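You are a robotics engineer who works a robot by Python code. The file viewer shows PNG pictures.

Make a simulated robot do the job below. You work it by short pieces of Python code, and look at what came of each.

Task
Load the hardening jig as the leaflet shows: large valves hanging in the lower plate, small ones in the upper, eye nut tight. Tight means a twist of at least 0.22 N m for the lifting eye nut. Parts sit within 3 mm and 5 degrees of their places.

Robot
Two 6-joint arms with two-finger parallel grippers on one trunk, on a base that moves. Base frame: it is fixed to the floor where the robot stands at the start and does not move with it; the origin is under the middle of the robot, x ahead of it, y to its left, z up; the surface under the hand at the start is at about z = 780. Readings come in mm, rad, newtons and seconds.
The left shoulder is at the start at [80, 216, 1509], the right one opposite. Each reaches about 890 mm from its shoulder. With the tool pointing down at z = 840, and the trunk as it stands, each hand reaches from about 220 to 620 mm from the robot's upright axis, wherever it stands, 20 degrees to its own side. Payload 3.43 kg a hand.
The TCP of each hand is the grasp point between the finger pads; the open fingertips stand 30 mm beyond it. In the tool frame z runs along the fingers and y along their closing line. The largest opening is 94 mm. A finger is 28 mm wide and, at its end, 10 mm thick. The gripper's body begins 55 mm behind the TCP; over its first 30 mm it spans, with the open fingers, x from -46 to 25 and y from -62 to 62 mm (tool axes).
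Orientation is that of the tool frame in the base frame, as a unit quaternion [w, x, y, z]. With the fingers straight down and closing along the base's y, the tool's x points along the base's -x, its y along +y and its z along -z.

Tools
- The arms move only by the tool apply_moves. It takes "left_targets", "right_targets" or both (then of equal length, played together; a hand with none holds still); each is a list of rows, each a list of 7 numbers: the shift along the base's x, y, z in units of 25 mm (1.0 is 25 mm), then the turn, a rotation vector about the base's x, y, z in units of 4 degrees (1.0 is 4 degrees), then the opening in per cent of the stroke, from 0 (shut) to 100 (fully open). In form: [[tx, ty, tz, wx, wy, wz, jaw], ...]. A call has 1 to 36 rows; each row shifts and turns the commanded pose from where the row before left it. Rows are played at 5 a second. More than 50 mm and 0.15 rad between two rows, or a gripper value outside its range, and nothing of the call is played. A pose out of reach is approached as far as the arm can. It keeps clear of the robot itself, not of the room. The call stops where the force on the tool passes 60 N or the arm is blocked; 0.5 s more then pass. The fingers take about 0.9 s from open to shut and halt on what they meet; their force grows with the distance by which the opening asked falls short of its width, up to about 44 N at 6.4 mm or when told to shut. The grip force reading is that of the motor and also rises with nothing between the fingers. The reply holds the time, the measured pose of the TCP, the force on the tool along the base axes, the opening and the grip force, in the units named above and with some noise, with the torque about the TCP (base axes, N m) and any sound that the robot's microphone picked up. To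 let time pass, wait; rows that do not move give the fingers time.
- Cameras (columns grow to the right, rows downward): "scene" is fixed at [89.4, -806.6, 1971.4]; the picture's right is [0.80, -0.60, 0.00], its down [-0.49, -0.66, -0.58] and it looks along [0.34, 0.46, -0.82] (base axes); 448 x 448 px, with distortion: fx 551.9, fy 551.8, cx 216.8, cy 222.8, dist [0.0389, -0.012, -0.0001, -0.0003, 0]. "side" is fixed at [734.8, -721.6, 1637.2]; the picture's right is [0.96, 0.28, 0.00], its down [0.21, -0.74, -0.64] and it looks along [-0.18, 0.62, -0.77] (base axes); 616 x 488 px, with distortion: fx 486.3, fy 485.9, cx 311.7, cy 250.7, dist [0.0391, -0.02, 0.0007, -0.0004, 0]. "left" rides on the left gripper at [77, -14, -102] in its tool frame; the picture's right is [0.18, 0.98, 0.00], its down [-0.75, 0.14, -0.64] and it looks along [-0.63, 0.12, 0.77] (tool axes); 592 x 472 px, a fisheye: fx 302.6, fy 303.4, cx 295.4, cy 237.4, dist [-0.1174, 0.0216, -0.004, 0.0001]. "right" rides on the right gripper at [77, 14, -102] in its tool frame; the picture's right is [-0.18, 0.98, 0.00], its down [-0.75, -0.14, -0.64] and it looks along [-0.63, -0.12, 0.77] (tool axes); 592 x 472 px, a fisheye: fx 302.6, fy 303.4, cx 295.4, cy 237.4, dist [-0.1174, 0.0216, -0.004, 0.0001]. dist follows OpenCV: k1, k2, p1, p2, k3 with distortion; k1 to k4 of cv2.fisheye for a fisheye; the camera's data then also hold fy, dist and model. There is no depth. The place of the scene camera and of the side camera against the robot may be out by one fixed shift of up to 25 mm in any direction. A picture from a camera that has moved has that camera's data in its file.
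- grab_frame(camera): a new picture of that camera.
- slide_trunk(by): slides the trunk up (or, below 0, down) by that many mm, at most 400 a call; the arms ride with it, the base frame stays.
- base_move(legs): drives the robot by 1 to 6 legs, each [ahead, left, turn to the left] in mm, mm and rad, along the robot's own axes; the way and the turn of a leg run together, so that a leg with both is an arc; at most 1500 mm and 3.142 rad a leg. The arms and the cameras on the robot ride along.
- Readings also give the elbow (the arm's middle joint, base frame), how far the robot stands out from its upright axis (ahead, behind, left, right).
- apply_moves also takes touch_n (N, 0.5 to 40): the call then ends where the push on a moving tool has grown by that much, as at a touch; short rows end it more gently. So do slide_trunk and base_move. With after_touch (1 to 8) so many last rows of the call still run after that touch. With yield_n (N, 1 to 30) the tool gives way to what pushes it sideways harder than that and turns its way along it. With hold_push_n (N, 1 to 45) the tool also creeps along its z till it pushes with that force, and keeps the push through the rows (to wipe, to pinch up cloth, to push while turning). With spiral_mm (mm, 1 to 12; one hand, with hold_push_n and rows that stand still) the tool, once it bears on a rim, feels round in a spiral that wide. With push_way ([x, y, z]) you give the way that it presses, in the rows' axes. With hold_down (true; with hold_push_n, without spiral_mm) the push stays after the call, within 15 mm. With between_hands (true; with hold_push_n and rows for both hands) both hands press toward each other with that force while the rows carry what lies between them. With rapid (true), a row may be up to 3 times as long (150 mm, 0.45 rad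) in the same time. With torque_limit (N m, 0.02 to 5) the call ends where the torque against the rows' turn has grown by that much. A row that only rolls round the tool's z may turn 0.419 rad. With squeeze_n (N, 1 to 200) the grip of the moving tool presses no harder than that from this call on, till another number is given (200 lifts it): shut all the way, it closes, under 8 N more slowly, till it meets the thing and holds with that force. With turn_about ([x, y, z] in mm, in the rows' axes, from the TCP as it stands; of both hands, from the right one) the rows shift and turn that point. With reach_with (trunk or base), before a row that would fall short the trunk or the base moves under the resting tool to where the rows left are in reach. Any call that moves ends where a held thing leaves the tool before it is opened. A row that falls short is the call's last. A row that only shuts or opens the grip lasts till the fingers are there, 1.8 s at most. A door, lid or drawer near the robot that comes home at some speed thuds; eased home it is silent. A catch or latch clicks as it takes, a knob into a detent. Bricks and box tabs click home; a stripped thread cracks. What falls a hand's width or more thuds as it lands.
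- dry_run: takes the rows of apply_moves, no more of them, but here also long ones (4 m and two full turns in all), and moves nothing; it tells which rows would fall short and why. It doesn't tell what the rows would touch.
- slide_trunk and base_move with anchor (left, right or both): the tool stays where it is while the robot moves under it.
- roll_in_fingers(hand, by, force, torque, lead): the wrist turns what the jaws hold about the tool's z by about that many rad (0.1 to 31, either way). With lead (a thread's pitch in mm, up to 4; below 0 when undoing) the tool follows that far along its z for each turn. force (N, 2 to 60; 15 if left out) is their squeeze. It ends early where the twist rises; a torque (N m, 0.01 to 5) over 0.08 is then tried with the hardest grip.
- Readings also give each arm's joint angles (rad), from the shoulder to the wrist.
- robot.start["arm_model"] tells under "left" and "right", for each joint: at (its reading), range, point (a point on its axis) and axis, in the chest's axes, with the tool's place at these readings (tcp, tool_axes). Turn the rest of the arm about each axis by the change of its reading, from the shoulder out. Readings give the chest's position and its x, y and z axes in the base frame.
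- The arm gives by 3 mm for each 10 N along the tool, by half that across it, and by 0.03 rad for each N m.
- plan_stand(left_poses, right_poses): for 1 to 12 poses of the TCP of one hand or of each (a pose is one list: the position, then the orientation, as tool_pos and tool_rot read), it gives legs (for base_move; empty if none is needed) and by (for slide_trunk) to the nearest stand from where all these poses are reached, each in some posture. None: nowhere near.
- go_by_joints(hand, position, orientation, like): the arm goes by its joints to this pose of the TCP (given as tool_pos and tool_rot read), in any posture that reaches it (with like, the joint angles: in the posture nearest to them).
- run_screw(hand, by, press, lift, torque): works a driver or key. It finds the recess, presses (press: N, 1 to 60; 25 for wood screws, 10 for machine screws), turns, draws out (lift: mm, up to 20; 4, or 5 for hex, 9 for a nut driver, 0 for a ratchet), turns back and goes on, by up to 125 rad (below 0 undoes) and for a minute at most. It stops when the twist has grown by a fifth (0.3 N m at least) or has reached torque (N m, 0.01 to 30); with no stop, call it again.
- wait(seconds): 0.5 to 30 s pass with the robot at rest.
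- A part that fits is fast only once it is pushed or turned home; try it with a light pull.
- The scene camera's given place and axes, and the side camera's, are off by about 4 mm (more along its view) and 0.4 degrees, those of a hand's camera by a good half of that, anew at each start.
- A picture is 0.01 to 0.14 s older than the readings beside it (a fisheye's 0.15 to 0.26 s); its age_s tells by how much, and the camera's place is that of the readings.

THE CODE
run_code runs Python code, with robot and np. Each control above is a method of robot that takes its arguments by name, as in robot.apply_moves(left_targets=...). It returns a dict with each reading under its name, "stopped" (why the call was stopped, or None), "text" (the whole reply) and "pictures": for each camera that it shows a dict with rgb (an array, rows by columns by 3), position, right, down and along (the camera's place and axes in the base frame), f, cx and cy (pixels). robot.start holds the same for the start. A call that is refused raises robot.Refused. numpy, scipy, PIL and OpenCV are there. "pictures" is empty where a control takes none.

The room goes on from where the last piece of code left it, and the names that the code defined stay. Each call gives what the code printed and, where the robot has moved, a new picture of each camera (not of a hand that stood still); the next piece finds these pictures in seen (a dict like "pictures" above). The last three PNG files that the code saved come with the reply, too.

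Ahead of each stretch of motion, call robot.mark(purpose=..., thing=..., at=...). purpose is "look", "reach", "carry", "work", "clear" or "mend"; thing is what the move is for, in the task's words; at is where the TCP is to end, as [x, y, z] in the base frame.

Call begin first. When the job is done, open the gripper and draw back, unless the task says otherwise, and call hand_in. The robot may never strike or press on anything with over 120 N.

Request:
begin()

```text
The code runs in /workdir/runs/start0.
clock: 0.0
left_tool_pos: [515.4, 65.7, 1054.1]
left_tool_rot: [0.0, 0.0, 1.0, 0.0]
left_force: [-0.4, 0.2, 0.7]
left_torque: [-0.01, -0.05, 0.01]
left_grip_width: 93.8
left_finger_force: 0.0
left_joint angles: [-0.332, 0.325, 0.0, 1.625, 0.0, -1.95, 0.332]
left_elbow: [220.4, 167.8, 1174.7]
right_tool_pos: [502.2, -425.8, 1074.5]
right_tool_rot: [0.0, 0.001, 1.0, 0.001]
right_force: [0.7, 0.4, -0.2]
right_torque: [0.02, 0.02, -0.03]
right_grip_width: 94.2
right_finger_force: 0.2
right_joint angles: [0.463, 0.372, 0.0, 1.62, 0.0, -1.991, -0.463]
right_elbow: [228.5, -291.3, 1183.9]
trunk travel left (down, up): [-840.0, 0.0]
robot x, y, heading: [0.0, 1.0, 0.005]
stands out: [563.0, 332.0, 304.0, 488.0]
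chest position: [0.4, 0.2, 1507.6]
chest axes: [[1.0, 0.0, -0.0002], [0.0, 1.0, 0.0001], [0.0002, -0.0001, 1.0]]
at 0 s; pictures: scene, right, left, side
```

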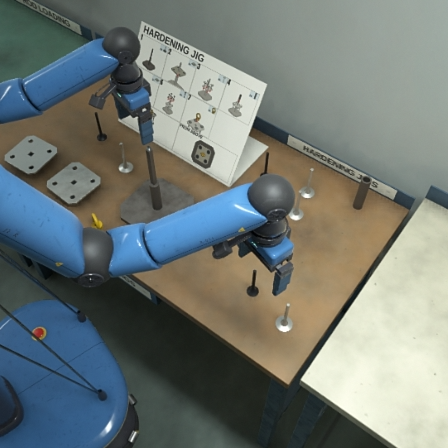

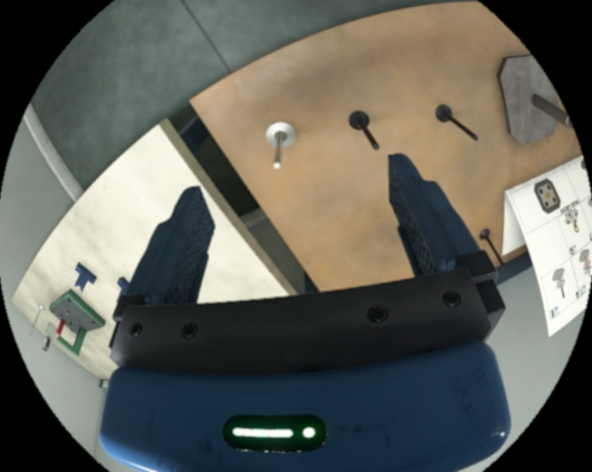

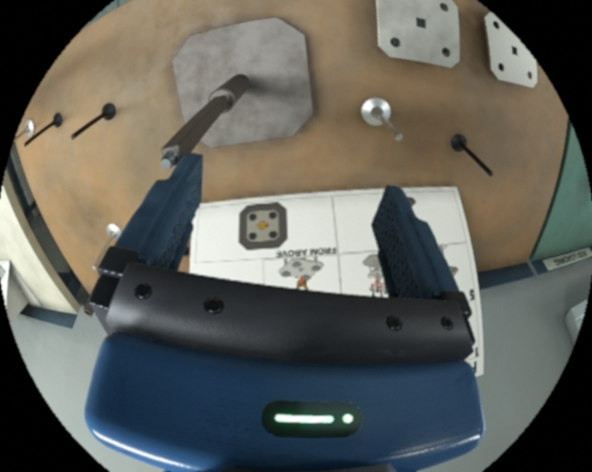

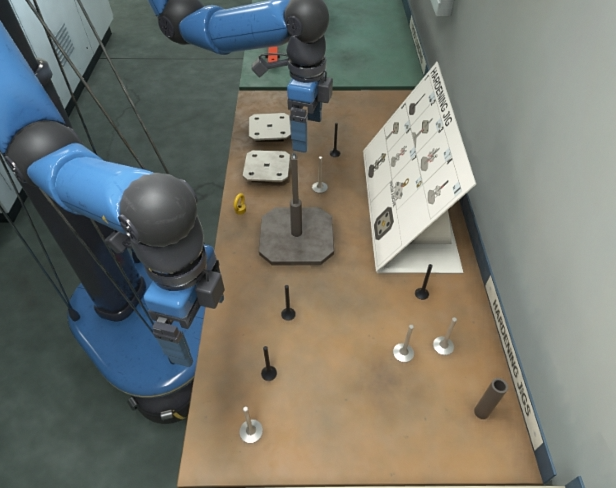

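```python
import cv2, numpy as np
from PIL import Image
S=robot.start
print(S.keys())
P=S['pictures']
for k,v in P.items():
    print(k,{a:(b if a!='rgb' else b.shape) for a,b in v.items()})
def crop(img,x0,y0,x1,y1,s,name):
    c=cv2.resize(img[y0:y1,x0:x1],None,fx=s,fy=s,interpolation=cv2.INTER_CUBIC)
    Image.fromarray(c).save(name)
crop(P['scene']['rgb'],110,10,280,190,6,'a.png')
crop(P['side']['rgb'],350,50,490,280,5,'b.png')
crop(P['left']['rgb'][::-1,::-1],100,150,420,300,4,'c.png')
print(S['arm_model'])
```

```text
dict_keys(['stopped', 'text', 'clock', 'left_tool_pos', 'left_tool_rot', 'left_force', 'left_torque', 'left_grip_width', 'left_finger_force', 'left_joint angles', 'left_elbow', 'right_tool_pos', 'right_tool_rot', 'right_force', 'right_torque', 'right_grip_width', 'right_finger_force', 'right_joint angles', 'right_elbow', 'trunk travel left (down, up)', 'robot x, y, heading', 'stands out', 'chest position', 'chest axes', 'pictures', 'arm_model'])
scene {'position': array([  89.4, -806.6, 1971.4]), 'right': array([ 0.8027, -0.5964,  0.    ]), 'down': array([-0.4871, -0.6557, -0.5769]), 'along': array([ 0.344 ,  0.4631, -0.8168]), 'f': 551.9, 'cx': 216.8, 'cy': 222.8, 'fy': 551.8, 'dist': array([ 0.0389, -0.012 , -0.0001, -0.0003,  0.    ]), 'model': 'radial', 'age_s': 0.121, 'rgb': (448, 448, 3)}
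right {'position': array([ 425. , -412.8, 1177.2]), 'right': array([1.833e-01, 9.831e-01, 6.000e-04]), 'down': array([ 0.7542, -0.1411,  0.6413]), 'along': array([ 0.6306, -0.117 , -0.7673]), 'f': 302.6, 'cx': 295.4, 'cy': 237.4, 'fy': 303.4, 'dist': array([-1.174e-01,  2.160e-02, -4.000e-03,  1.000e-04]), 'model': 'fisheye', 'age_s': 0.221, 'rgb': (472, 592, 3)}
left {'position': array([ 438.3,   52.9, 1156.4]), 'right': array([-1.854e-01,  9.827e-01, -2.000e-04]), 'down': array([0.7531, 0.1422, 0.6424]), 'along': array([ 0.6312,  0.1189, -0.7664]), 'f': 302.6, 'cx': 295.4, 'cy': 237.4, 'fy': 303.4, 'dist': array([-1.174e-01,  2.160e-02, -4.000e-03,  1.000e-04]), 'model': 'fisheye', 'age_s': 0.186, 'rgb': (472, 592, 3)}
side {'position': array([ 734.8, -721.6, 1637.2]), 'right': array([0.961 , 0.2765, 0.    ]), 'down': array([ 0.2123, -0.7377, -0.6408]), 'along': array([-0.1772,  0.6159, -0.7677]), 'f': 486.3, 'cx': 311.7, 'cy': 250.7, 'fy': 485.9, 'dist': array([ 0.0391, -0.02  ,  0.0007, -0.0004,  0.    ]), 'model': 'radial', 'age_s': 0.116, 'rgb': (488, 616, 3)}
{'left': {'at': [-0.33091, 0.32428, 0.0, 1.62577, 0.0, -1.94988, 0.33091], 'range': [[-1.8675, 1.8675], [-1.15192, 2.16421], [0.0, 0.0], [0.03491, 2.56563], [-2.86234, 2.86234], [-2.00713, 2.00713], [-3.00197, 3.00197]], 'point': [[79.6, 215.8, 102.1], [79.6, 215.7, 0.2], [112.4, 204.5, -102.8], [222.1, 166.8, -331.5], [324.3, 131.7, -328.3], [514.0, 66.5, -248.3], [514.0, 66.5, -318.3]], 'axis': [[-0.0002, 0.0001, 1.0], [-0.3249, -0.9458, 0.0], [0.0, 0.0, 0.0], [-0.3249, -0.9458, 0.0], [-0.8785, 0.3018, -0.3703], [-0.3249, -0.9458, -0.0001], [-0.0002, 0.0, 1.0]], 'slides': [False, False, False, False, False, False, False], 'tcp': [514.1, 66.5, -453.3], 'tool_axes': [[-1.0, 0.0, -0.0002], [0.0, 1.0, 0.0], [0.0002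, 0.0, -1.0]]}, 'right': {'at': [0.46216, 0.37176, 0.0, 1.62019, -0.00017, -1.99194, -0.46216], 'range': [[-1.8675, 1.8675], [-1.15192, 2.16421], [0.0, 0.0], [0.03491, 2.56563], [-2.86234, 2.86234], [-2.00713, 2.00713], [-3.00197, 3.00197]], 'point': [[79.6, -215.5, 102.1], [79.6, -215.5, 0.2], [115.0, -233.1, -101.0], [228.4, -289.6, -323.9], [325.0, -337.7, -316.1], [501.4, -425.5, -227.8], [501.4, -425.6, -297.8]], 'axis': [[0.0002, -0.0001, -1.0], [-0.4458, -0.8951, 0.0], [0.0, 0.0, 0.0], [-0.4458, -0.8951, 0.0], [0.8168, -0.4068, 0.4091], [-0.4459, -0.8951, 0.0], [0.0002, -0.0002, -1.0]], 'slides': [False, False, False, False, False, False, False], 'tcp': [501.4, -425.6, -432.8], 'tool_axes': [[-1.0, 0.0, -0.0002], [0.0, 1.0, -0.0002], [0.0002, -0.0002, -1.0]]}}
at 0 s; pictures: a.png, b.png, c.png
```

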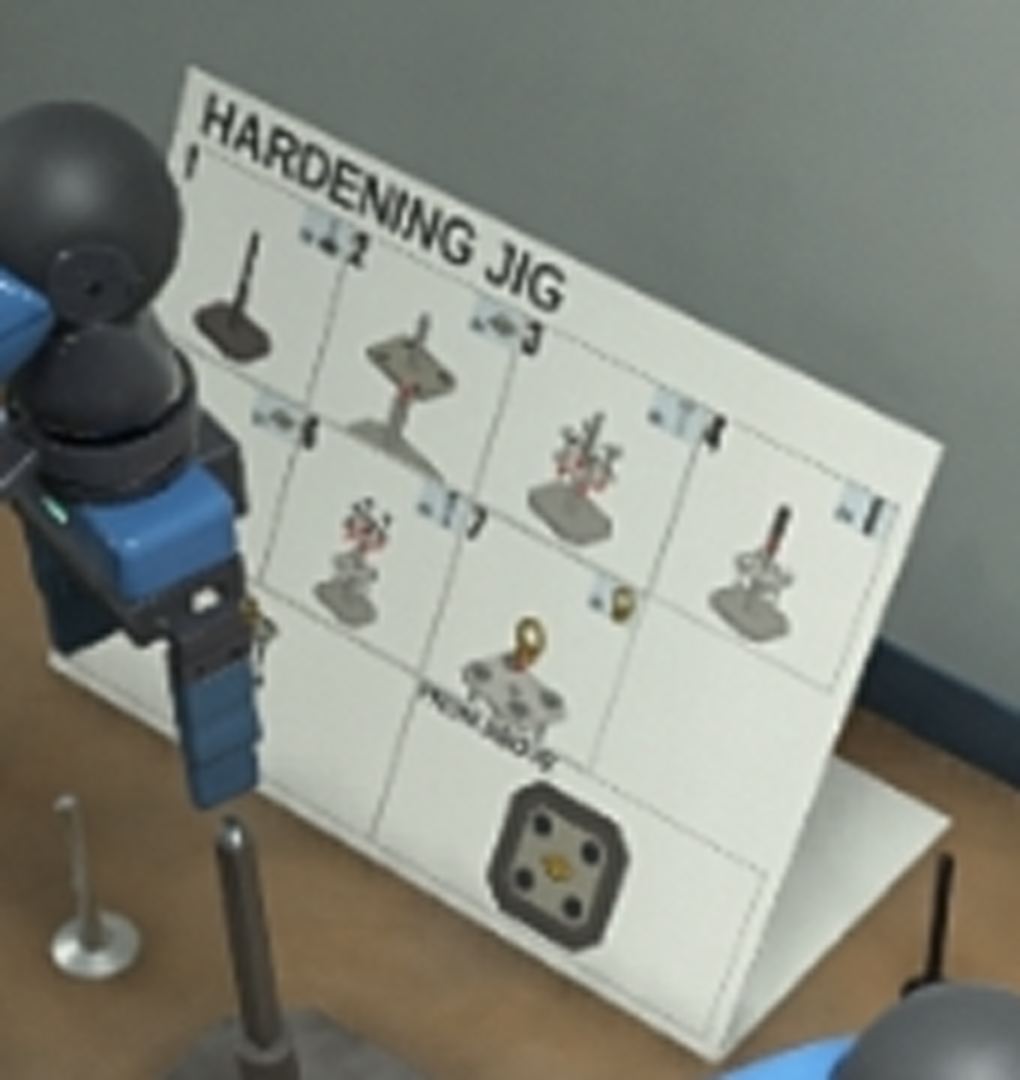

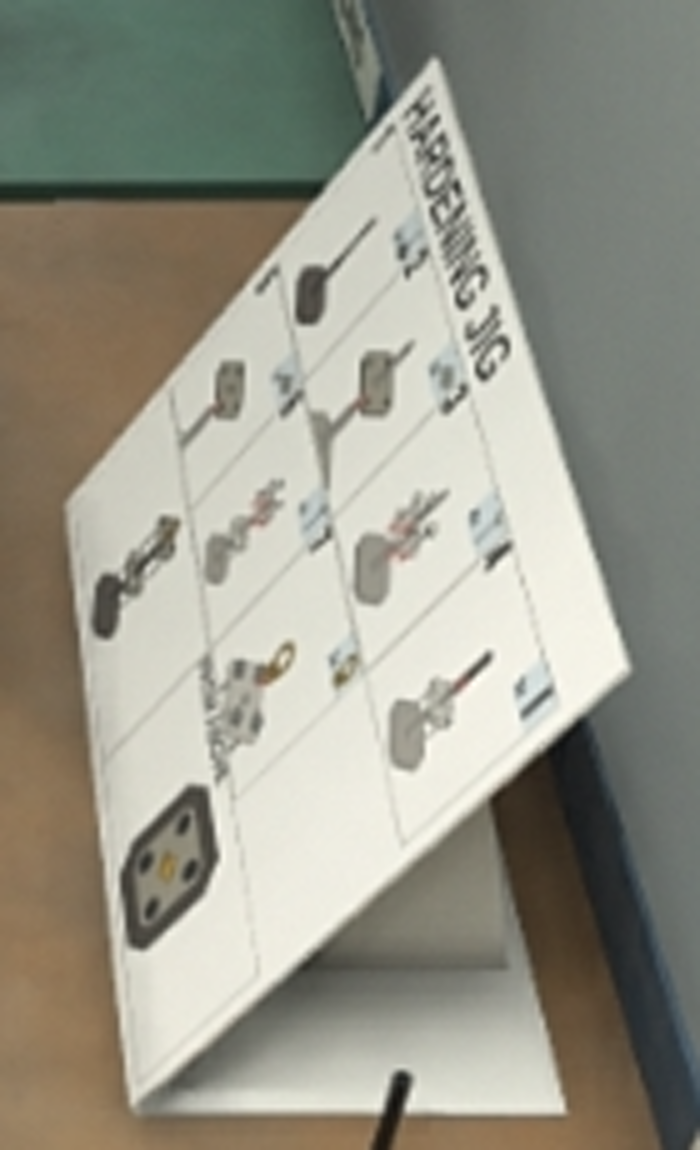

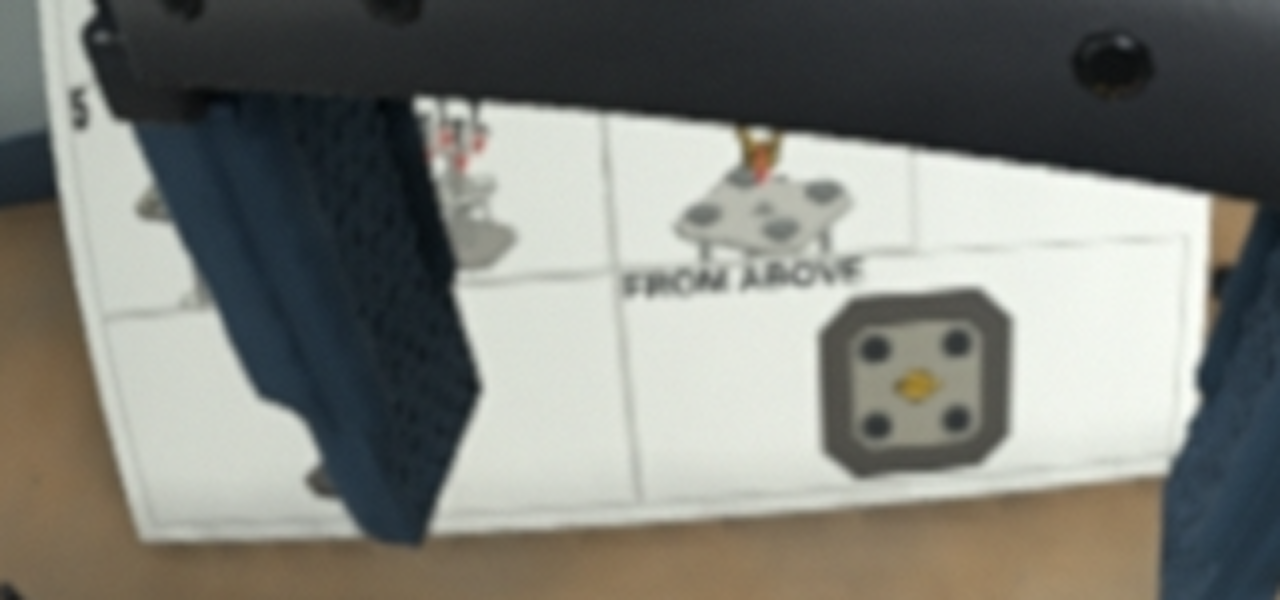

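```python
def grab(cam,n=8):
    acc=None
    for i in range(n):
        r=robot.grab_frame(camera=cam)
        p=r['pictures'][cam] if 'pictures' in r else r
        acc=p['rgb'].astype(np.float32) if acc is None else acc+p['rgb']
    q=dict(p); q['rgb']=np.clip(acc/n+.5,0,255).astype(np.uint8); q['avg']=acc/n
    return q
r=robot.grab_frame(camera='side'); print(r.keys(), r.get('text'))
A0={c:grab(c,12) for c in ['scene','side','left','right']}
print(robot.grab_frame(camera='side').get('text'))
crop(A0['side']['rgb'],220,95,360,275,7,'a.png')
crop(A0['side']['rgb'],220,255,530,460,4,'b.png')
crop(A0['scene']['rgb'],0,100,220,250,6,'c.png')
```

```text
dict_keys(['stopped', 'text', 'taken', 'pictures']) taken
taken
at 0 s; pictures: a.png, b.png, c.png
```

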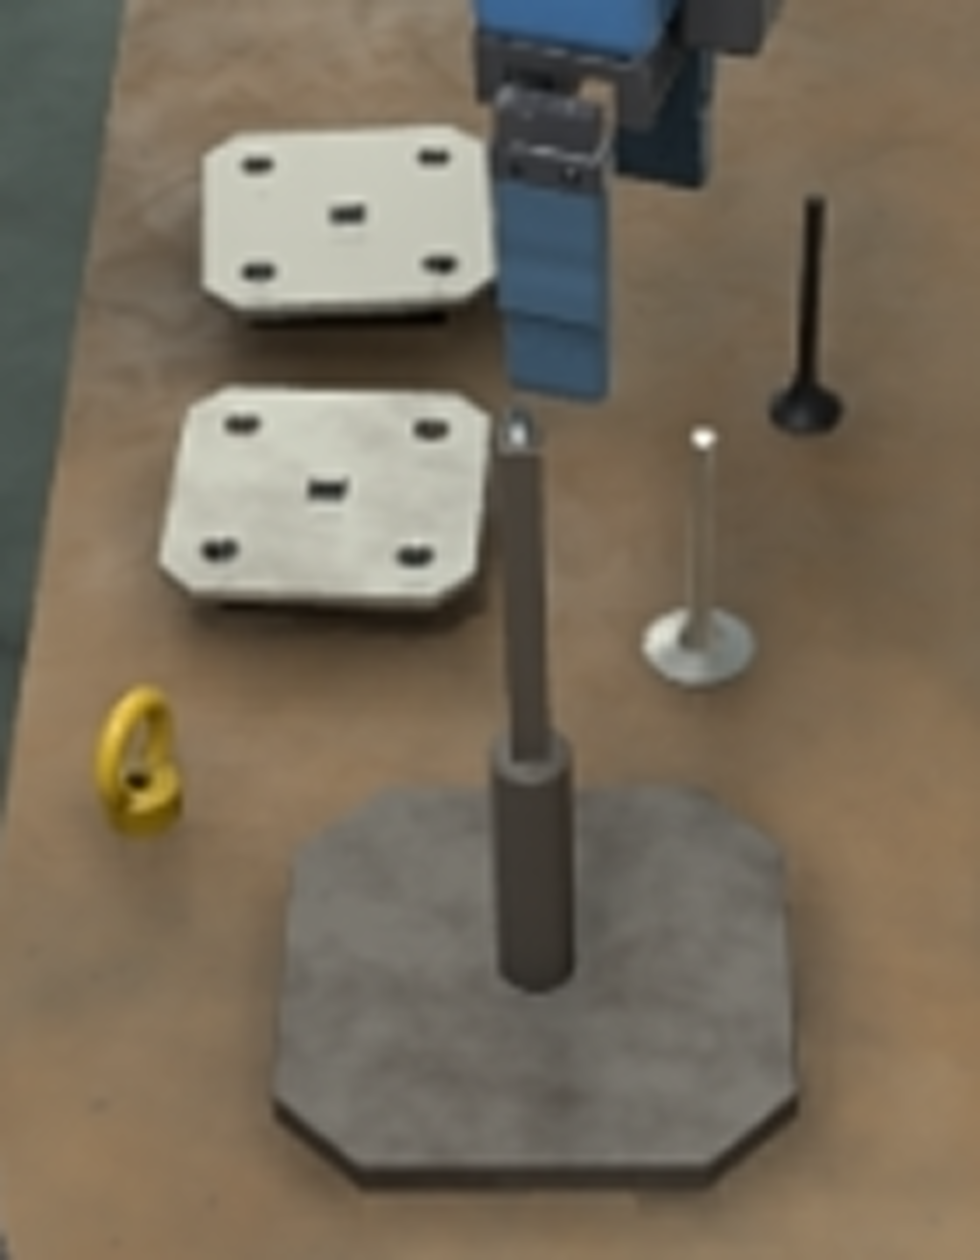

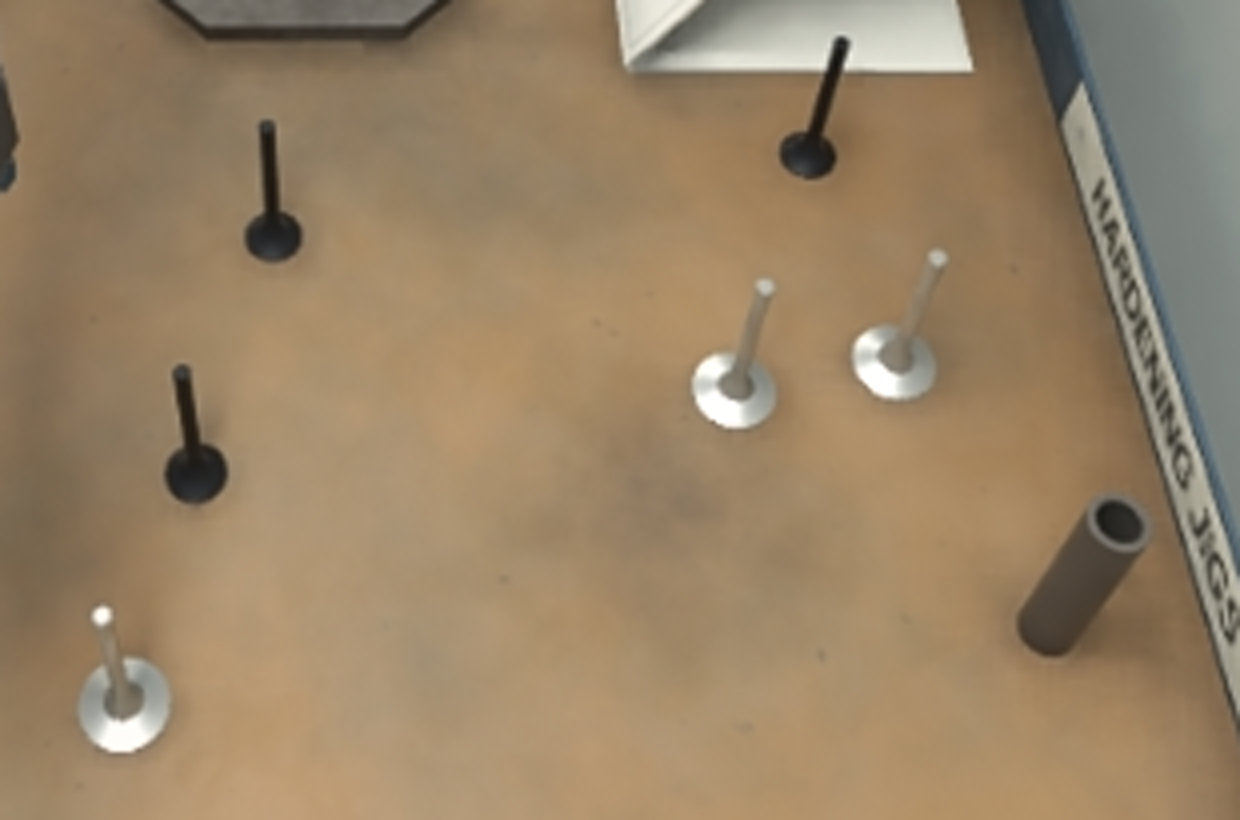

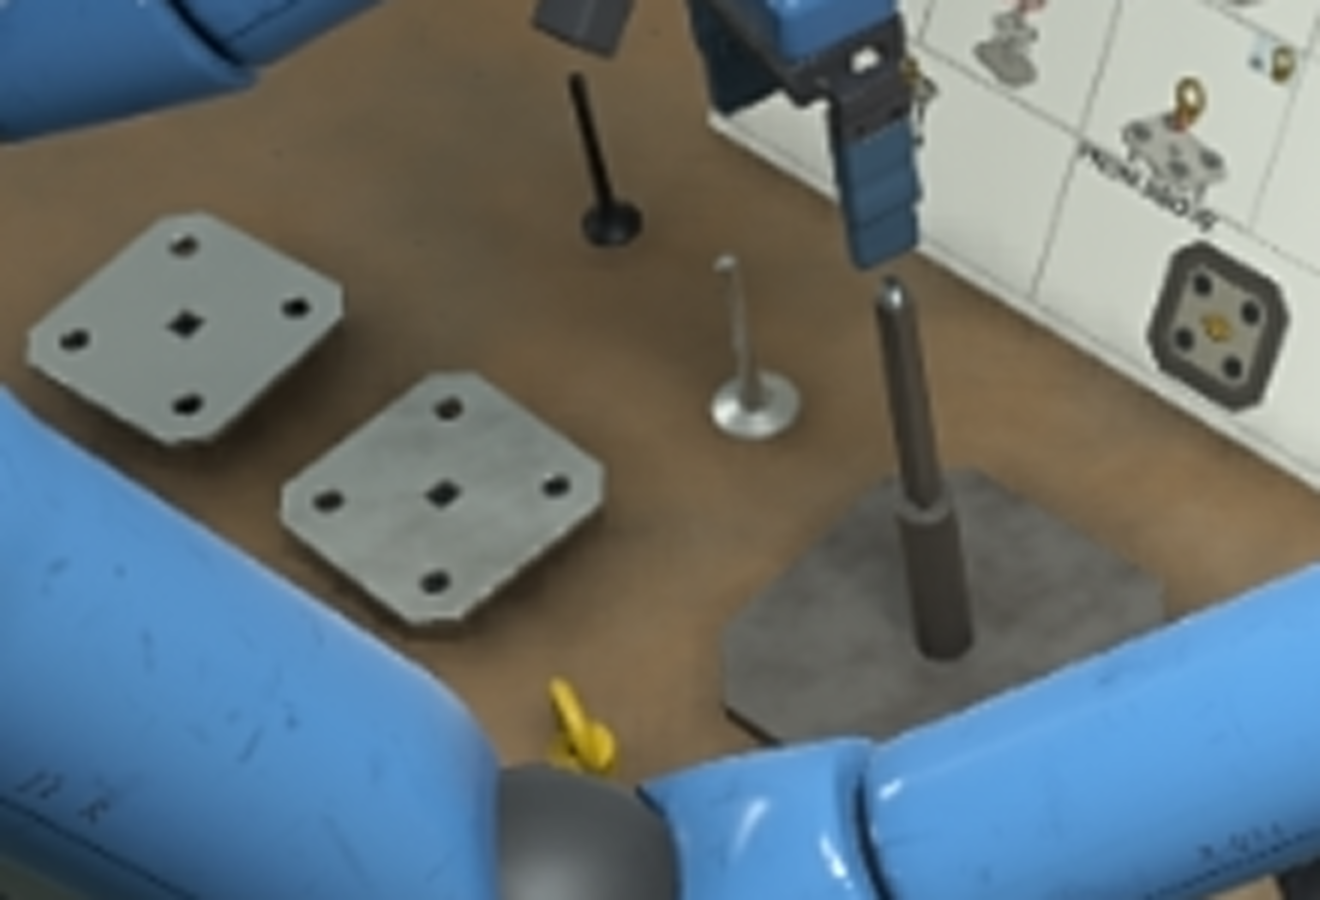

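```python
crop(A0['left']['rgb'],140,0,340,190,6,'a.png')
crop(A0['left']['rgb'],340,0,560,190,6,'b.png')
crop(A0['right']['rgb'],250,40,592,280,4,'c.png')
```

```text
at 0 s; pictures: a.png, b.png, c.png
```

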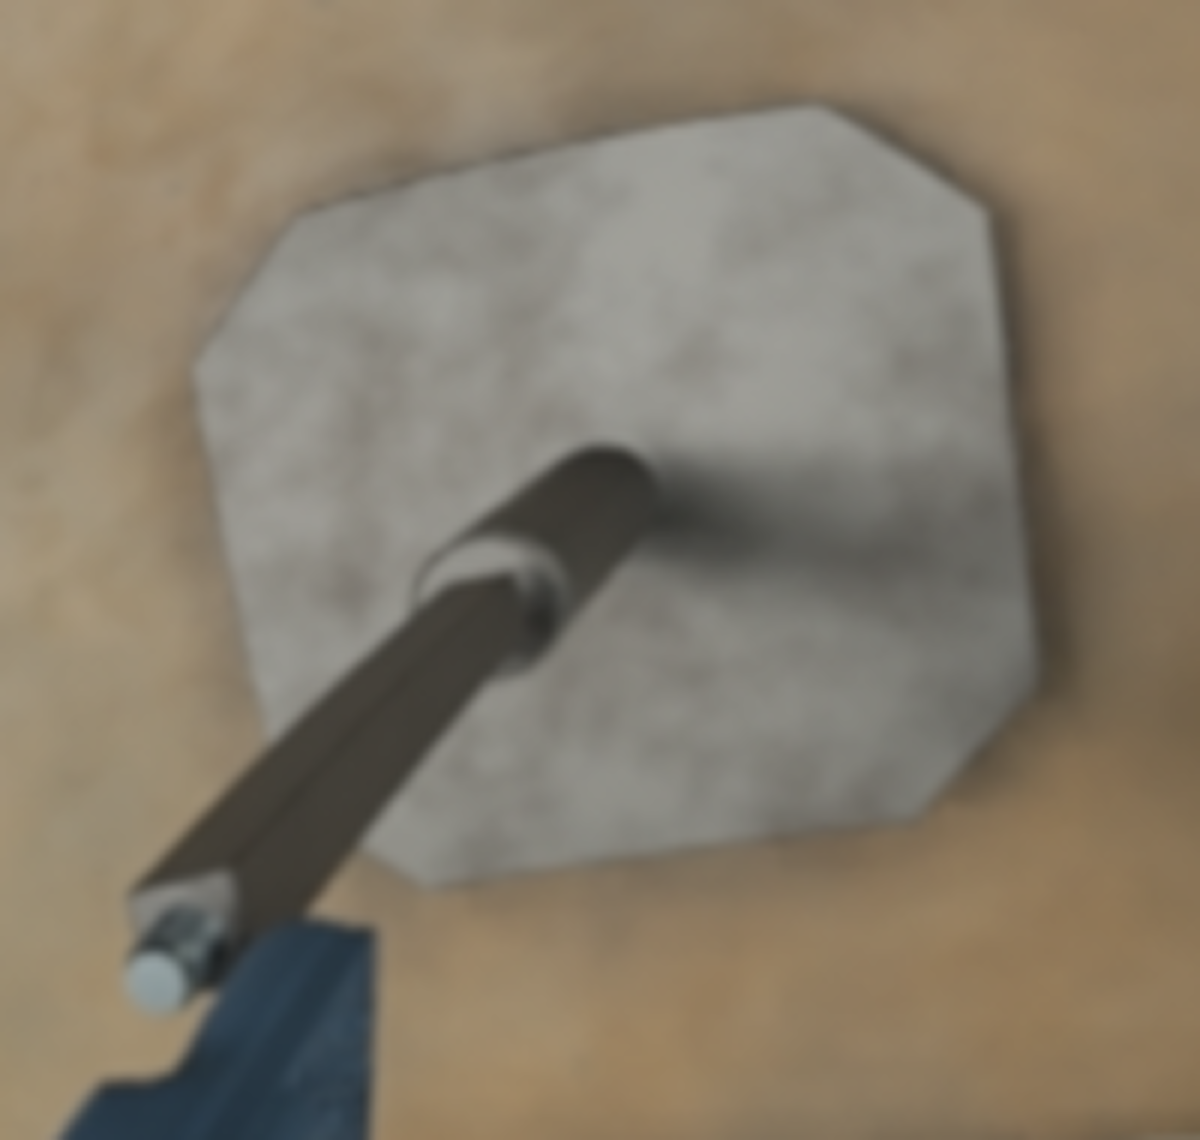

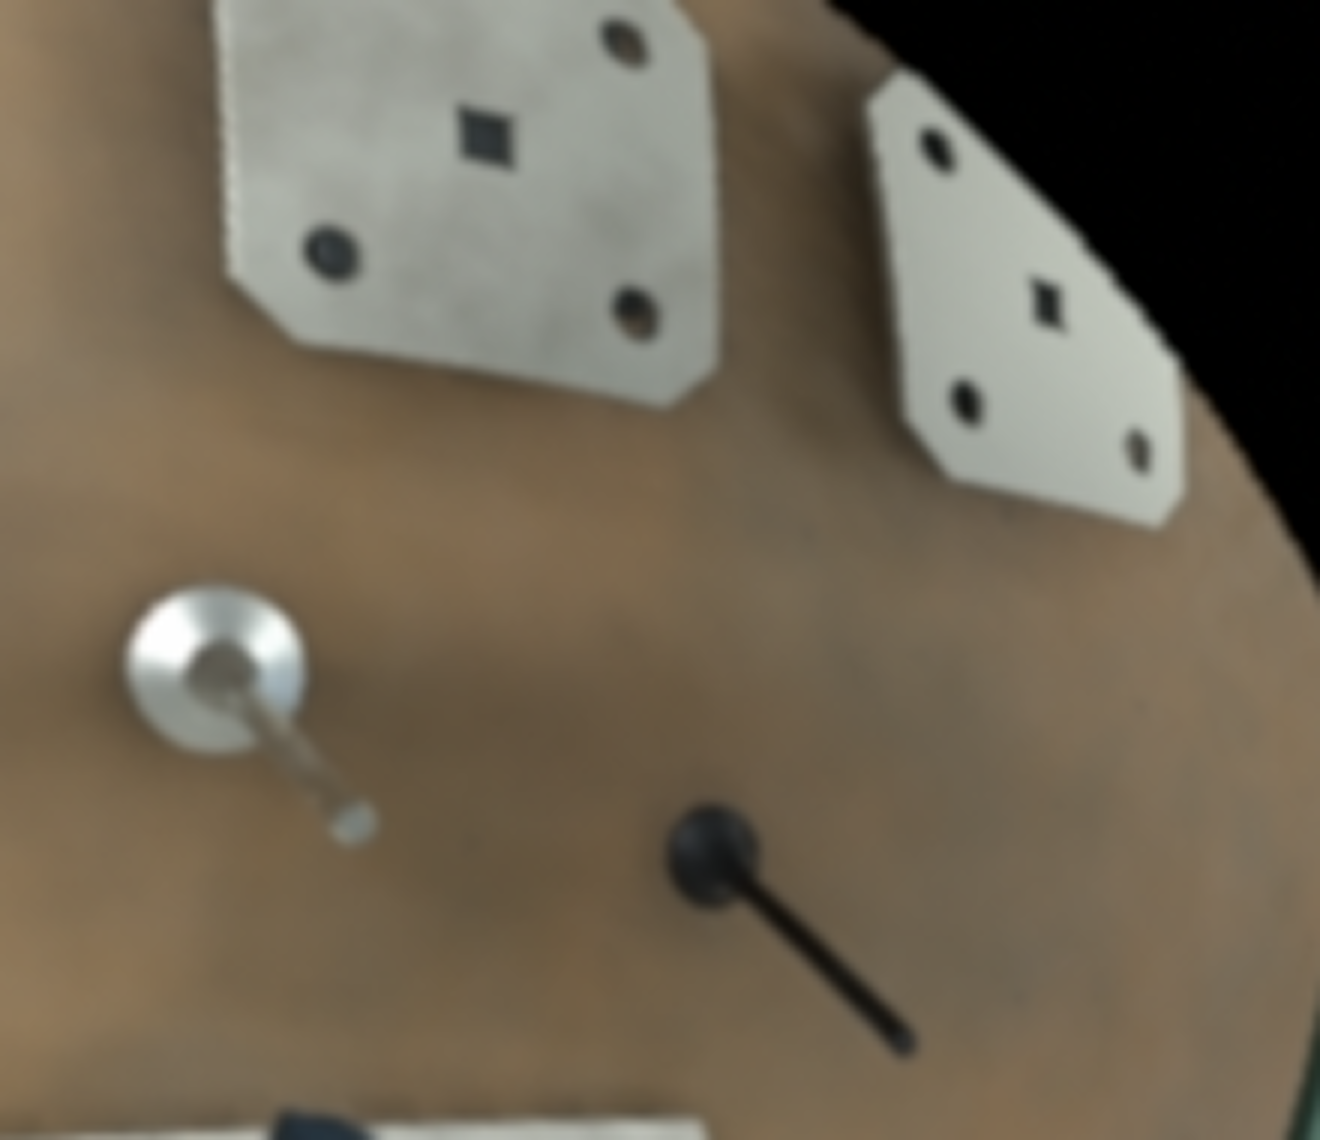

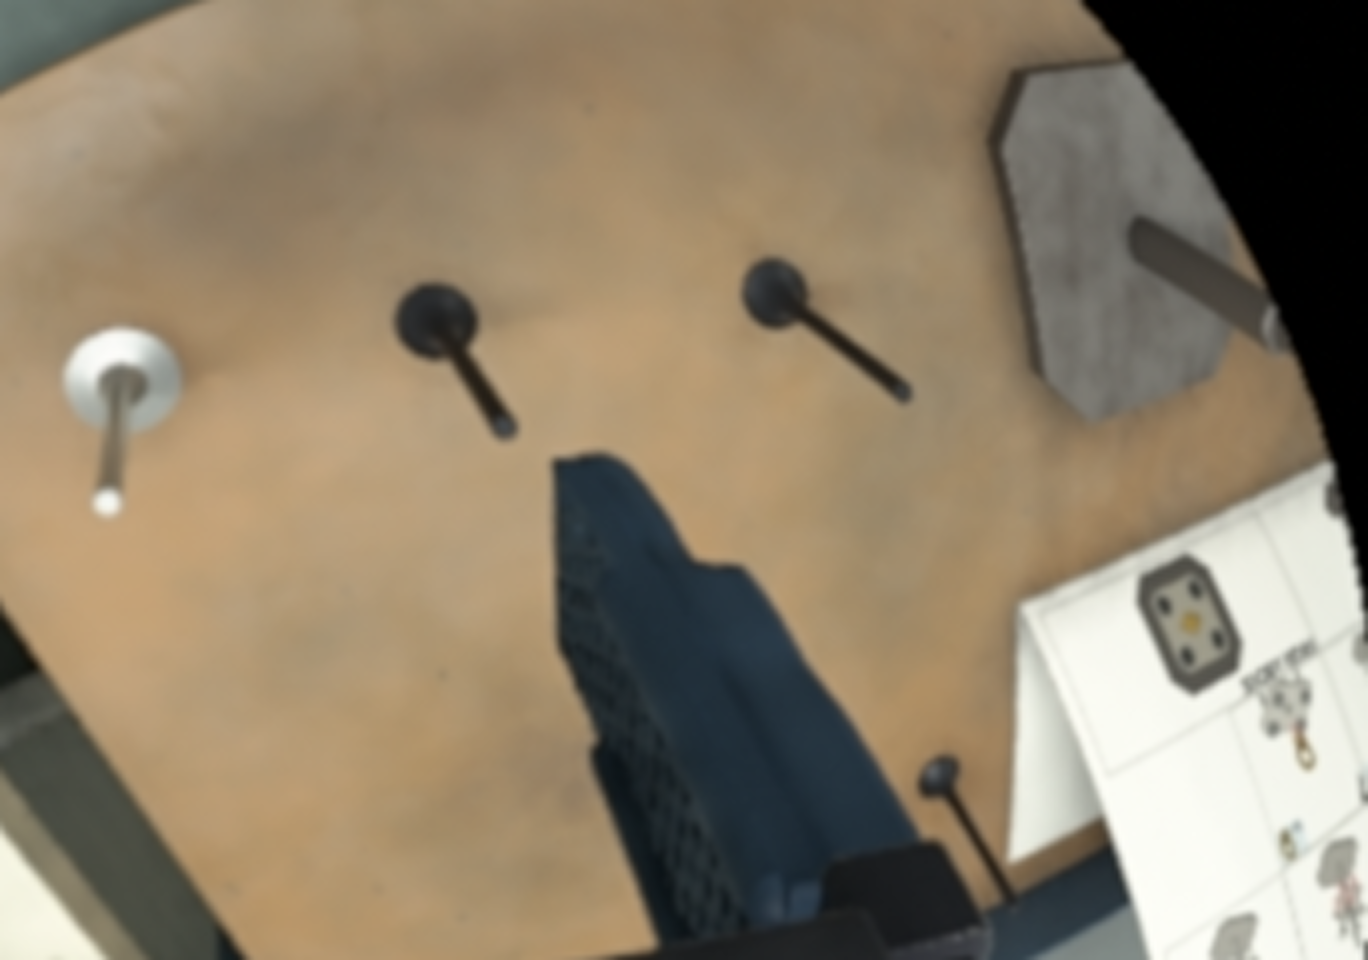

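```python
crop(A0['scene']['rgb'],220,135,420,345,6,'a.png')
crop(A0['left']['rgb'],0,80,160,260,6,'b.png')
```

```text
at 0 s; pictures: a.png, b.png
```

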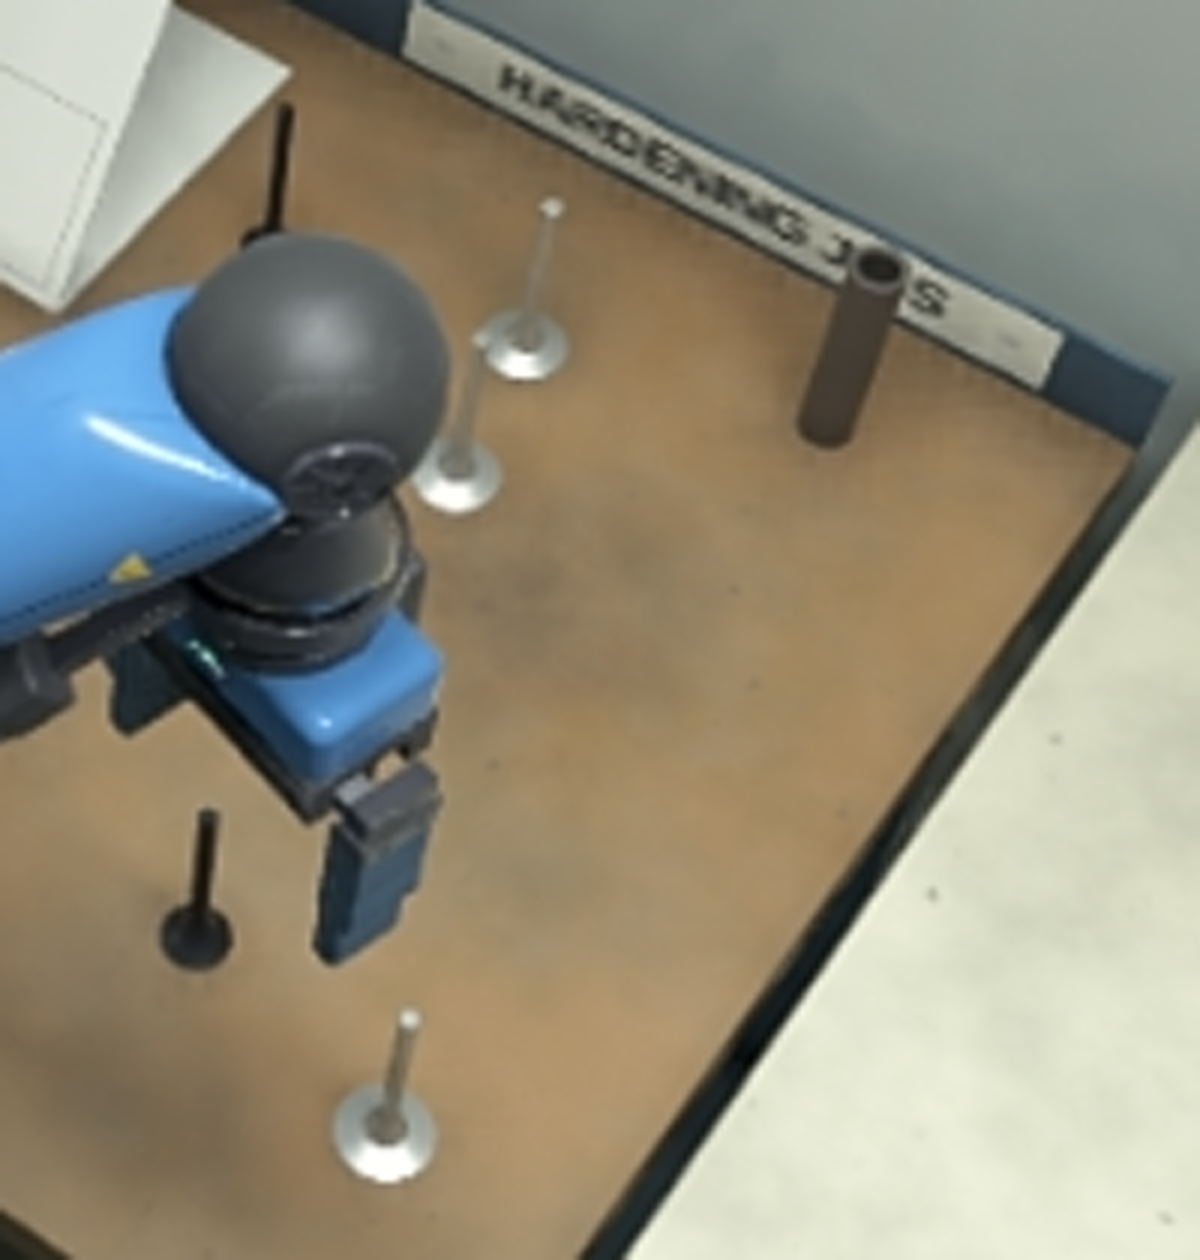

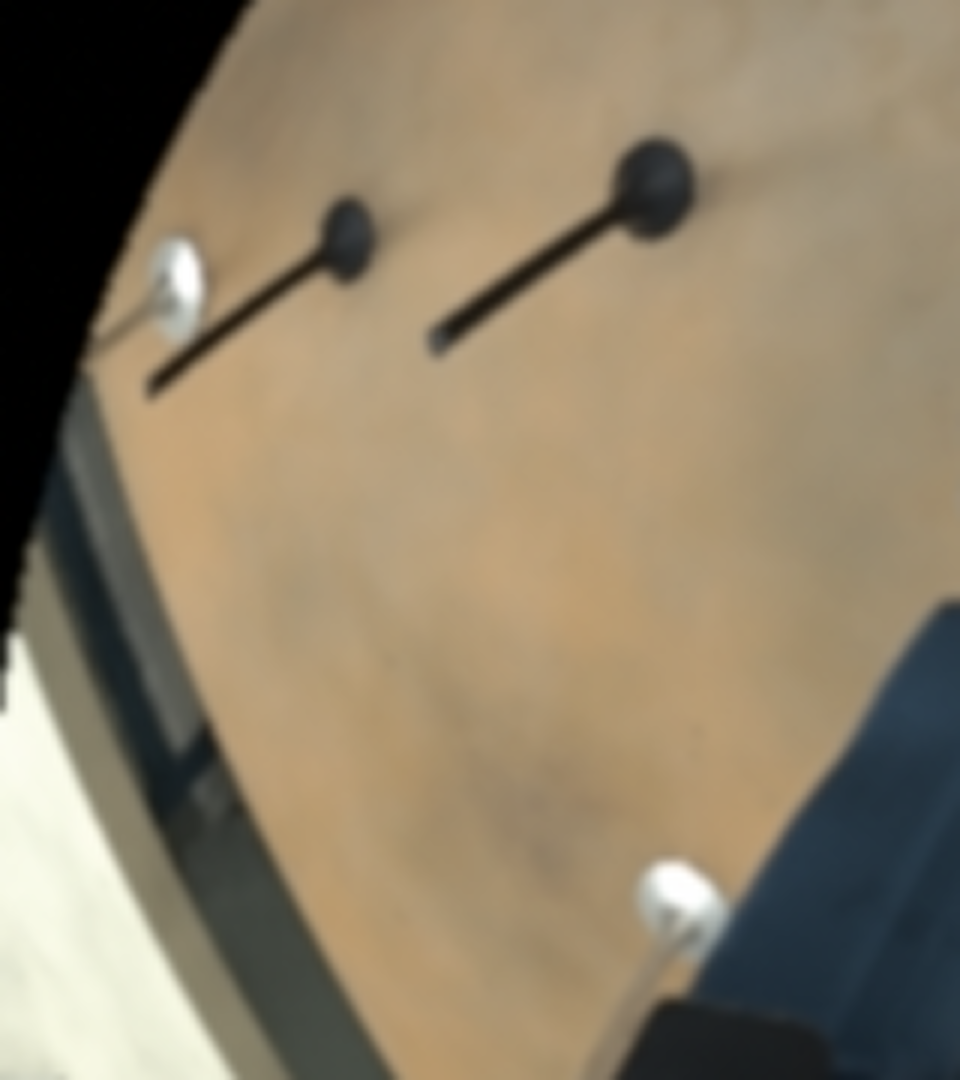

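```python
from scipy.spatial.transform import Rotation as Rot
from scipy.optimize import least_squares
np.set_printoptions(precision=2,suppress=True,linewidth=160)
def camR(c):
    M=np.array([c['right'],c['down'],c['along']],float).T
    u,_,vt=np.linalg.svd(M); return u@vt
def proj_cam(c,Xc):
    Xc=np.atleast_2d(Xc); d=c['dist']
    if c['model']=='fisheye':
        r=np.hypot(Xc[:,0],Xc[:,1])+1e-12; th=np.arctan2(r,Xc[:,2])
        td=th*(1+d[0]*th**2+d[1]*th**4+d[2]*th**6+d[3]*th**8)
        x=Xc[:,0]/r*td; y=Xc[:,1]/r*td
    else:
        a=Xc[:,0]/Xc[:,2]; b=Xc[:,1]/Xc[:,2]; r2=a*a+b*b
        k=1+d[0]*r2+d[1]*r2**2+d[4]*r2**3
        x=a*k+2*d[2]*a*b+d[3]*(r2+2*a*a); y=b*k+d[2]*(r2+2*b*b)+2*d[3]*a*b
    return np.c_[c['f']*x+c['cx'],c['fy']*y+c['cy']]
def pose(c,corr=None):
    R=camR(c); p=np.array(c['position'],float)
    if corr is not None:
        p=p+R@corr[:3]; R=R@Rot.from_rotvec(corr[3:6]).as_matrix()
    return p,R
def proj(c,X,corr=None):
    p,R=pose(c,corr); return proj_cam(c,(np.atleast_2d(X)-p)@R)
def ray(c,uv,corr=None):
    p,R=pose(c,corr); K=np.array([[c['f'],0,c['cx']],[0,c['fy'],c['cy']],[0,0,1]])
    uv=np.array(uv,float).reshape(-1,1,2)
    n=cv2.fisheye.undistortPoints(uv,K,np.array(c['dist'])) if c['model']=='fisheye' else cv2.undistortPoints(uv,K,np.array(c['dist']))
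    d=np.c_[n.reshape(-1,2),np.ones(len(n))]@R.T
    return p,d/np.linalg.norm(d,axis=1,keepdims=True)
def onz(c,uv,z,corr=None):
    p,d=ray(c,uv,corr); return p+d*((z-p[2])/d[:,2])[:,None]
OBS=[]
def add(cam,x0,y0,s,**k):
    for n,(X,Y) in k.items(): OBS.append((cam,n,np.array([x0+X/s-.5,y0+Y/s-.5])))
add('side',220,95,7,PAc=(327,490),PAmp=(241,425),PApp=(431,429),PAmm=(219,550),PApm=(414,556),PBc=(348,214),PBmp=(257,164),PBpp=(434,157),PBmm=(258,271),PBpm=(439,264),L1t=(704,437),L1b=(698,646),S1t=(815,200),S1b=(806,411),top=(517,418),
    B1=(385,790),B2=(700,790),B3=(785,850),B4=(797,1090),B5=(712,1165),B6=(362,1168),B7=(275,1095),B8=(298,850))
add('side',220,255,4,S2t=(267,126),S2b=(273,236),S3t=(182,372),S3b=(196,473),L2t=(102,614),L2b=(124,704),S4t=(842,42),S4b=(808,156),L3t=(765,288),L3b=(734,390),L4t=(938,258),L4b=(894,363),SPt=(1118,522),SPb=(1049,627),LF1=(628,71),LF2=(972,71))
add('scene',0,100,6,PAc=(442,493),PApp=(448,408),PApm=(556,486),PAmm=(435,582),PAmp=(328,500),PBc=(185,324),PBpp=(183,245),PBpm=(296,307),PBmm=(187,404),PBmp=(74,340),L1t=(724,262),L1b=(755,405),S1t=(576,75),S1b=(612,224),top=(891,285),B8=(726,703),B1=(724,637),B3=(975,468))
add('scene',220,135,6,S4t=(286,106),L4t=(552,207),L4b=(524,345),L3t=(481,340),L3b=(457,477),S3t=(208,816),S3b=(196,938),L2t=(409,1019),L2b=(385,1132),SPt=(879,269),SPb=(826,425),LF1=(57,314),LF2=(293,71))
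add('left',140,0,6,B7=(303,213),B8=(820,103),B1=(990,210),B2=(1037,685),B3=(915,820),B4=(428,887),B6=(195,370),top=(157,983))
add('left',340,0,6,PAc=(486,137),PAmp=(625,43),PApm=(332,253),PApp=(636,313),PBc=(1047,304),PBmm=(938,150),PBpm=(967,402),PBpp=(1138,451),L1t=(353,823),L1b=(216,669),S1t=(903,1043),S1b=(712,856))
add('left',0,80,6,S2t=(438,342),S2b=(655,189),S3t=(151,388),S3b=(348,239),L2b=(178,286),L3b=(682,908))
add('right',250,40,4,L2t=(107,502),L2b=(123,379),S3t=(505,427),S3b=(436,320),S2t=(904,393),S2b=(775,293),S4b=(938,777),B7=(1022,72),B6=(1000,148),B5=(1042,372),B4=(1095,421),LF1=(1020,602),LF2=(1008,866))
names=sorted({o[1] for o in OBS}); cams=['scene','side','left','right']
X0={}
for cam,n,uv in OBS: X0.setdefault(n,onz(A0[cam],uv,800)[0])
def res(x):
    C=x[:24].reshape(4,6); X=x[24:].reshape(-1,3); r=[]
    for cam,n,uv in OBS: r+=list((proj(A0[cam],X[names.index(n)],C[cams.index(cam)])[0]-uv)/.4)
    for i in range(4):
        r+=list(C[i,:3]/(15 if i<2 else 2.2))+list(C[i,3:]/np.radians(.4 if i<2 else .25))
    for v in ['L1','L2','L3','L4','S1','S2','S3','S4','SP']:
        r+=list((X[names.index(v+'t')]-X[names.index(v+'b')])[:2]/.3)
    for grp in (['L1t','L2t','L3t','L4t'],['S1t','S2t','S3t','S4t'],['L1b','L2b','L3b','L4b','S1b','S2b','S3b','S4b'],['B%d'%i for i in range(1,9)],[n for n in names if n[0]=='P']):
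        z=np.array([X[names.index(n),2] for n in grp]); r+=list((z-z.mean())/.3)
    return np.array(r)
sol=least_squares(res,np.r_[np.zeros(24),np.concatenate([X0[n] for n in names])],loss='soft_l1',x_scale='jac')
CORR={c:sol.x[6*i:6*i+6] for i,c in enumerate(cams)}; PT={n:sol.x[24+3*i:27+3*i] for i,n in enumerate(names)}
for c in cams: print(c,CORR[c][:3],np.degrees(CORR[c][3:]),camR(A0[c])@CORR[c][:3])
for n in names: print(n,PT[n])
r=res(sol.x)[:2*len(OBS)].reshape(-1,2)*.4
print('rms',np.sqrt((r**2).mean())); print([(o[0],o[1],e.round(1)) for o,e in zip(OBS,r) if np.abs(e).max()>.6])
```

```text
scene [ 22.46 -15.16   0.66] [-0.31 -0.2  -0.1 ] [25.64 -3.15  8.21]
side [14.97  5.85 -5.27] [0.02 0.11 0.13] [16.57 -3.42  0.3 ]
left [ 0.05 -0.21 -2.71] [-0.15 -0.06  0.19] [-1.87 -0.3   1.94]
right [ 0.39 -0.39  1.77] [-0.03  0.03  0.06] [ 0.89  0.23 -1.61]
B1 [432.1   62.96 791.11]
B2 [537.89  93.45 791.14]
B3 [574.08  73.96 791.12]
B4 [605.02 -31.27 791.31]
B5 [583.02 -69.21 791.09]
B6 [480.66 -99.04 791.15]
B7 [442.87 -78.7  791.07]
B8 [412.47  25.86 791.23]
L1b [515.96 175.54 780.55]
L1t [515.95 175.56 878.49]
L2b [ 565.1  -459.18  780.5 ]
L2t [ 565.16 -459.17  878.56]
L3b [ 797.11 -236.77  780.57]
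L3t [ 797.13 -236.76  878.46]
L4b [ 870.42 -199.2   780.56]
L4t [ 870.38 -199.23  878.43]
LF1 [710.23 -55.05 778.66]
LF2 [891.78  -8.38 784.99]
PAc [366.2  194.63 805.09]
PAmm [339.33 151.22 805.1 ]
PAmp [322.71 221.65 805.09]
PApm [409.51 168.06 805.1 ]
PApp [392.56 238.43 805.1 ]
PBc [317.95 357.82 805.1 ]
PBmm [296.49 312.05 805.12]
PBmp [271.39 379.37 805.12]
PBpm [364.02 336.78 805.12]
PBpp [339.14 404.44 805.1 ]
S1b [519.8  318.99 780.5 ]
S1t [519.78 318.99 878.61]
S2b [ 555.08 -212.82  780.53]
S2t [ 555.16 -212.85  878.65]
S3b [ 559.53 -348.32  780.48]
S3t [ 559.6  -348.29  878.61]
S4b [813.57 -86.5  780.5 ]
S4t [813.55 -86.45 878.67]
SPb [ 950.09 -313.08  780.06]
SPt [ 950.03 -313.06  888.91]
top [ 509.33   -3.55 1024.59]
rms 0.24694369895638615
[('side', 'B5', array([-1.7,  0.2])), ('scene', 'B1', array([-0.4, -1.3])), ('right', 'B7', array([1.2, 0. ])), ('right', 'B4', array([-0.9, -0. ])), ('right', 'LF1', array([-0.6,  0.1]))]
at 0 s; pictures: none, as the robot has not moved
```

```python
def ortho(c,corr,cx,cy,z,half,s,name=None,ang=0,grid=None,hy=None):
    hy=hy or half
    nx=int(2*hy*s); ny=int(2*half*s)
    u,v=np.meshgrid((np.arange(nx)+.5)/s-hy,(np.arange(ny)+.5)/s-half)
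    a,b=-v,-u   # up = +x', right = -y'
    ca,sa=np.cos(ang),np.sin(ang)
    X=np.c_[(cx+a*ca-b*sa).ravel(),(cy+a*sa+b*ca).ravel(),np.full(a.size,z)]
    m=proj(c,X,corr).reshape(ny,nx,2).astype(np.float32)
    im=cv2.remap(c['rgb'],m[...,0],m[...,1],cv2.INTER_CUBIC)
    if grid:
        o=im.copy()
        for g in np.arange(-(max(half,hy)//grid)*grid,max(half,hy)+1,grid):
            col=(255,0,0) if abs(g)<1e-6 else (0,255,255)
            cv2.line(o,(int((g+hy)*s),0),(int((g+hy)*s),ny),col,1); cv2.line(o,(0,int((g+half)*s)),(nx,int((g+half)*s)),col,1)
        im=cv2.addWeighted(im,.65,o,.35,0)
    if name: Image.fromarray(im).save(name)
    return im
def ang(a,b): d=PT[b]-PT[a]; return np.degrees(np.arctan2(d[1],d[0]))
print('PA',ang('PAmm','PApm'),ang('PAmp','PApp'),ang('PAmm','PAmp')-90,ang('PApm','PApp')-90)
print('PB',ang('PBmm','PBpm'),ang('PBmp','PBpp'),ang('PBmm','PBmp')-90,ang('PBpm','PBpp')-90)
print('B',ang('B1','B2'),ang('B6','B5'),ang('B7','B8')-90,ang('B4','B3')-90,ang('B8','B3'),ang('B7','B4'), np.mean([PT['B%d'%i] for i in range(1,9)],0))
print('table',onz(A0['side'],[(177.5,486),(239,90),(541,482),(410,90)],779,CORR['side']))
print('table',onz(A0['scene'],[(288,385),(409,210)],779,CORR['scene']))
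def tri(obs):
    A=np.zeros((3,3)); b=np.zeros(3)
    for c,corr,uv in obs:
        p,d=ray(c,uv,corr); M=np.eye(3)-np.outer(d[0],d[0]); A+=M; b+=M@p
    X=np.linalg.solve(A,b); return X,[ (proj(c,X,corr)[0]-uv).round(1) for c,corr,uv in obs]
def ss(u1,u2): return tri([(A0['scene'],CORR['scene'],u1),(A0['side'],CORR['side'],u2)])
print('leaflet top R',ss((110+945/6-.5,10+445/6-.5),(350+633/5-.5,50+668/5-.5)))
print('leaflet top L',ss((110+190/6-.5,10+65/6-.5),(350+436/5-.5,50+57/5-.5)))
print('leaflet bot L',ss((110+47/6-.5,10+660/6-.5),(350+65/5-.5,50+503/5-.5)))
print('shoulder',ss((926/6-.5,100+505/6-.5),(220+531/7-.5,95+755/7-.5)))
print('eye top',ss((558/6-.5,100+688/6-.5),(220+135/7-.5,95+705/7-.5)))
print('eye base',onz(A0['side'],[(220+145/7-.5,95+810/7-.5)],779,CORR['side']))
ims=[ortho(A0[c],CORR[c],*PT[n][:2],805,70,3,ang=np.radians(a),grid=10) for n,a in (('PAc',13.4),('PBc',20.3)) for c in ('scene','side','left')]
Image.fromarray(np.vstack([np.hstack(ims[:3]),np.hstack(ims[3:])])).save('a.png')
crop(A0['side']['rgb'],90,160,240,380,5,'b.png')
crop(A0['side']['rgb'],240,0,350,160,7,'c.png')
```

```text
PA 13.489689587396821 13.508143849392777 13.276479869545142 13.536235892992565
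PB 20.108655874348308 20.302755606139424 20.44689075627791 20.193145974603155
B 16.07367851728839 16.250464977552582 16.210436202512852 16.387868882463323 16.5748833028325 16.304703811463963 [508.51  -2.75 791.15]
table [[ 481.9  -574.31  779.  ]
 [ 152.98  539.13  779.  ]
 [1049.37 -405.46  779.  ]
 [ 672.61  686.82  779.  ]]
table [[ 478.72 -576.22  779.  ]
 [1050.24 -406.97  779.  ]]
leaflet top R (array([ 855.69,  -14.66, 1042.7 ]), [array([-0. , -0.2]), array([-0.2,  0.2])])
leaflet top L (array([ 738.43,  389.71, 1043.56]), [array([0., 0.]), array([ 0., -0.])])
leaflet bot L (array([592.32, 347.96, 784.76]), [array([0. , 0.3]), array([ 0.2, -0.3])])
shoulder (array([508.74,  -3.82, 890.85]), [array([-0.1, -0.4]), array([-0.2,  0.4])])
eye top (array([349.71,  49.3 , 825.73]), [array([0.2, 0.8]), array([ 0.4, -0.8])])
eye base [[349.65  42.01 779.  ]]
at 0 s; pictures: a.png, b.png, c.png
```

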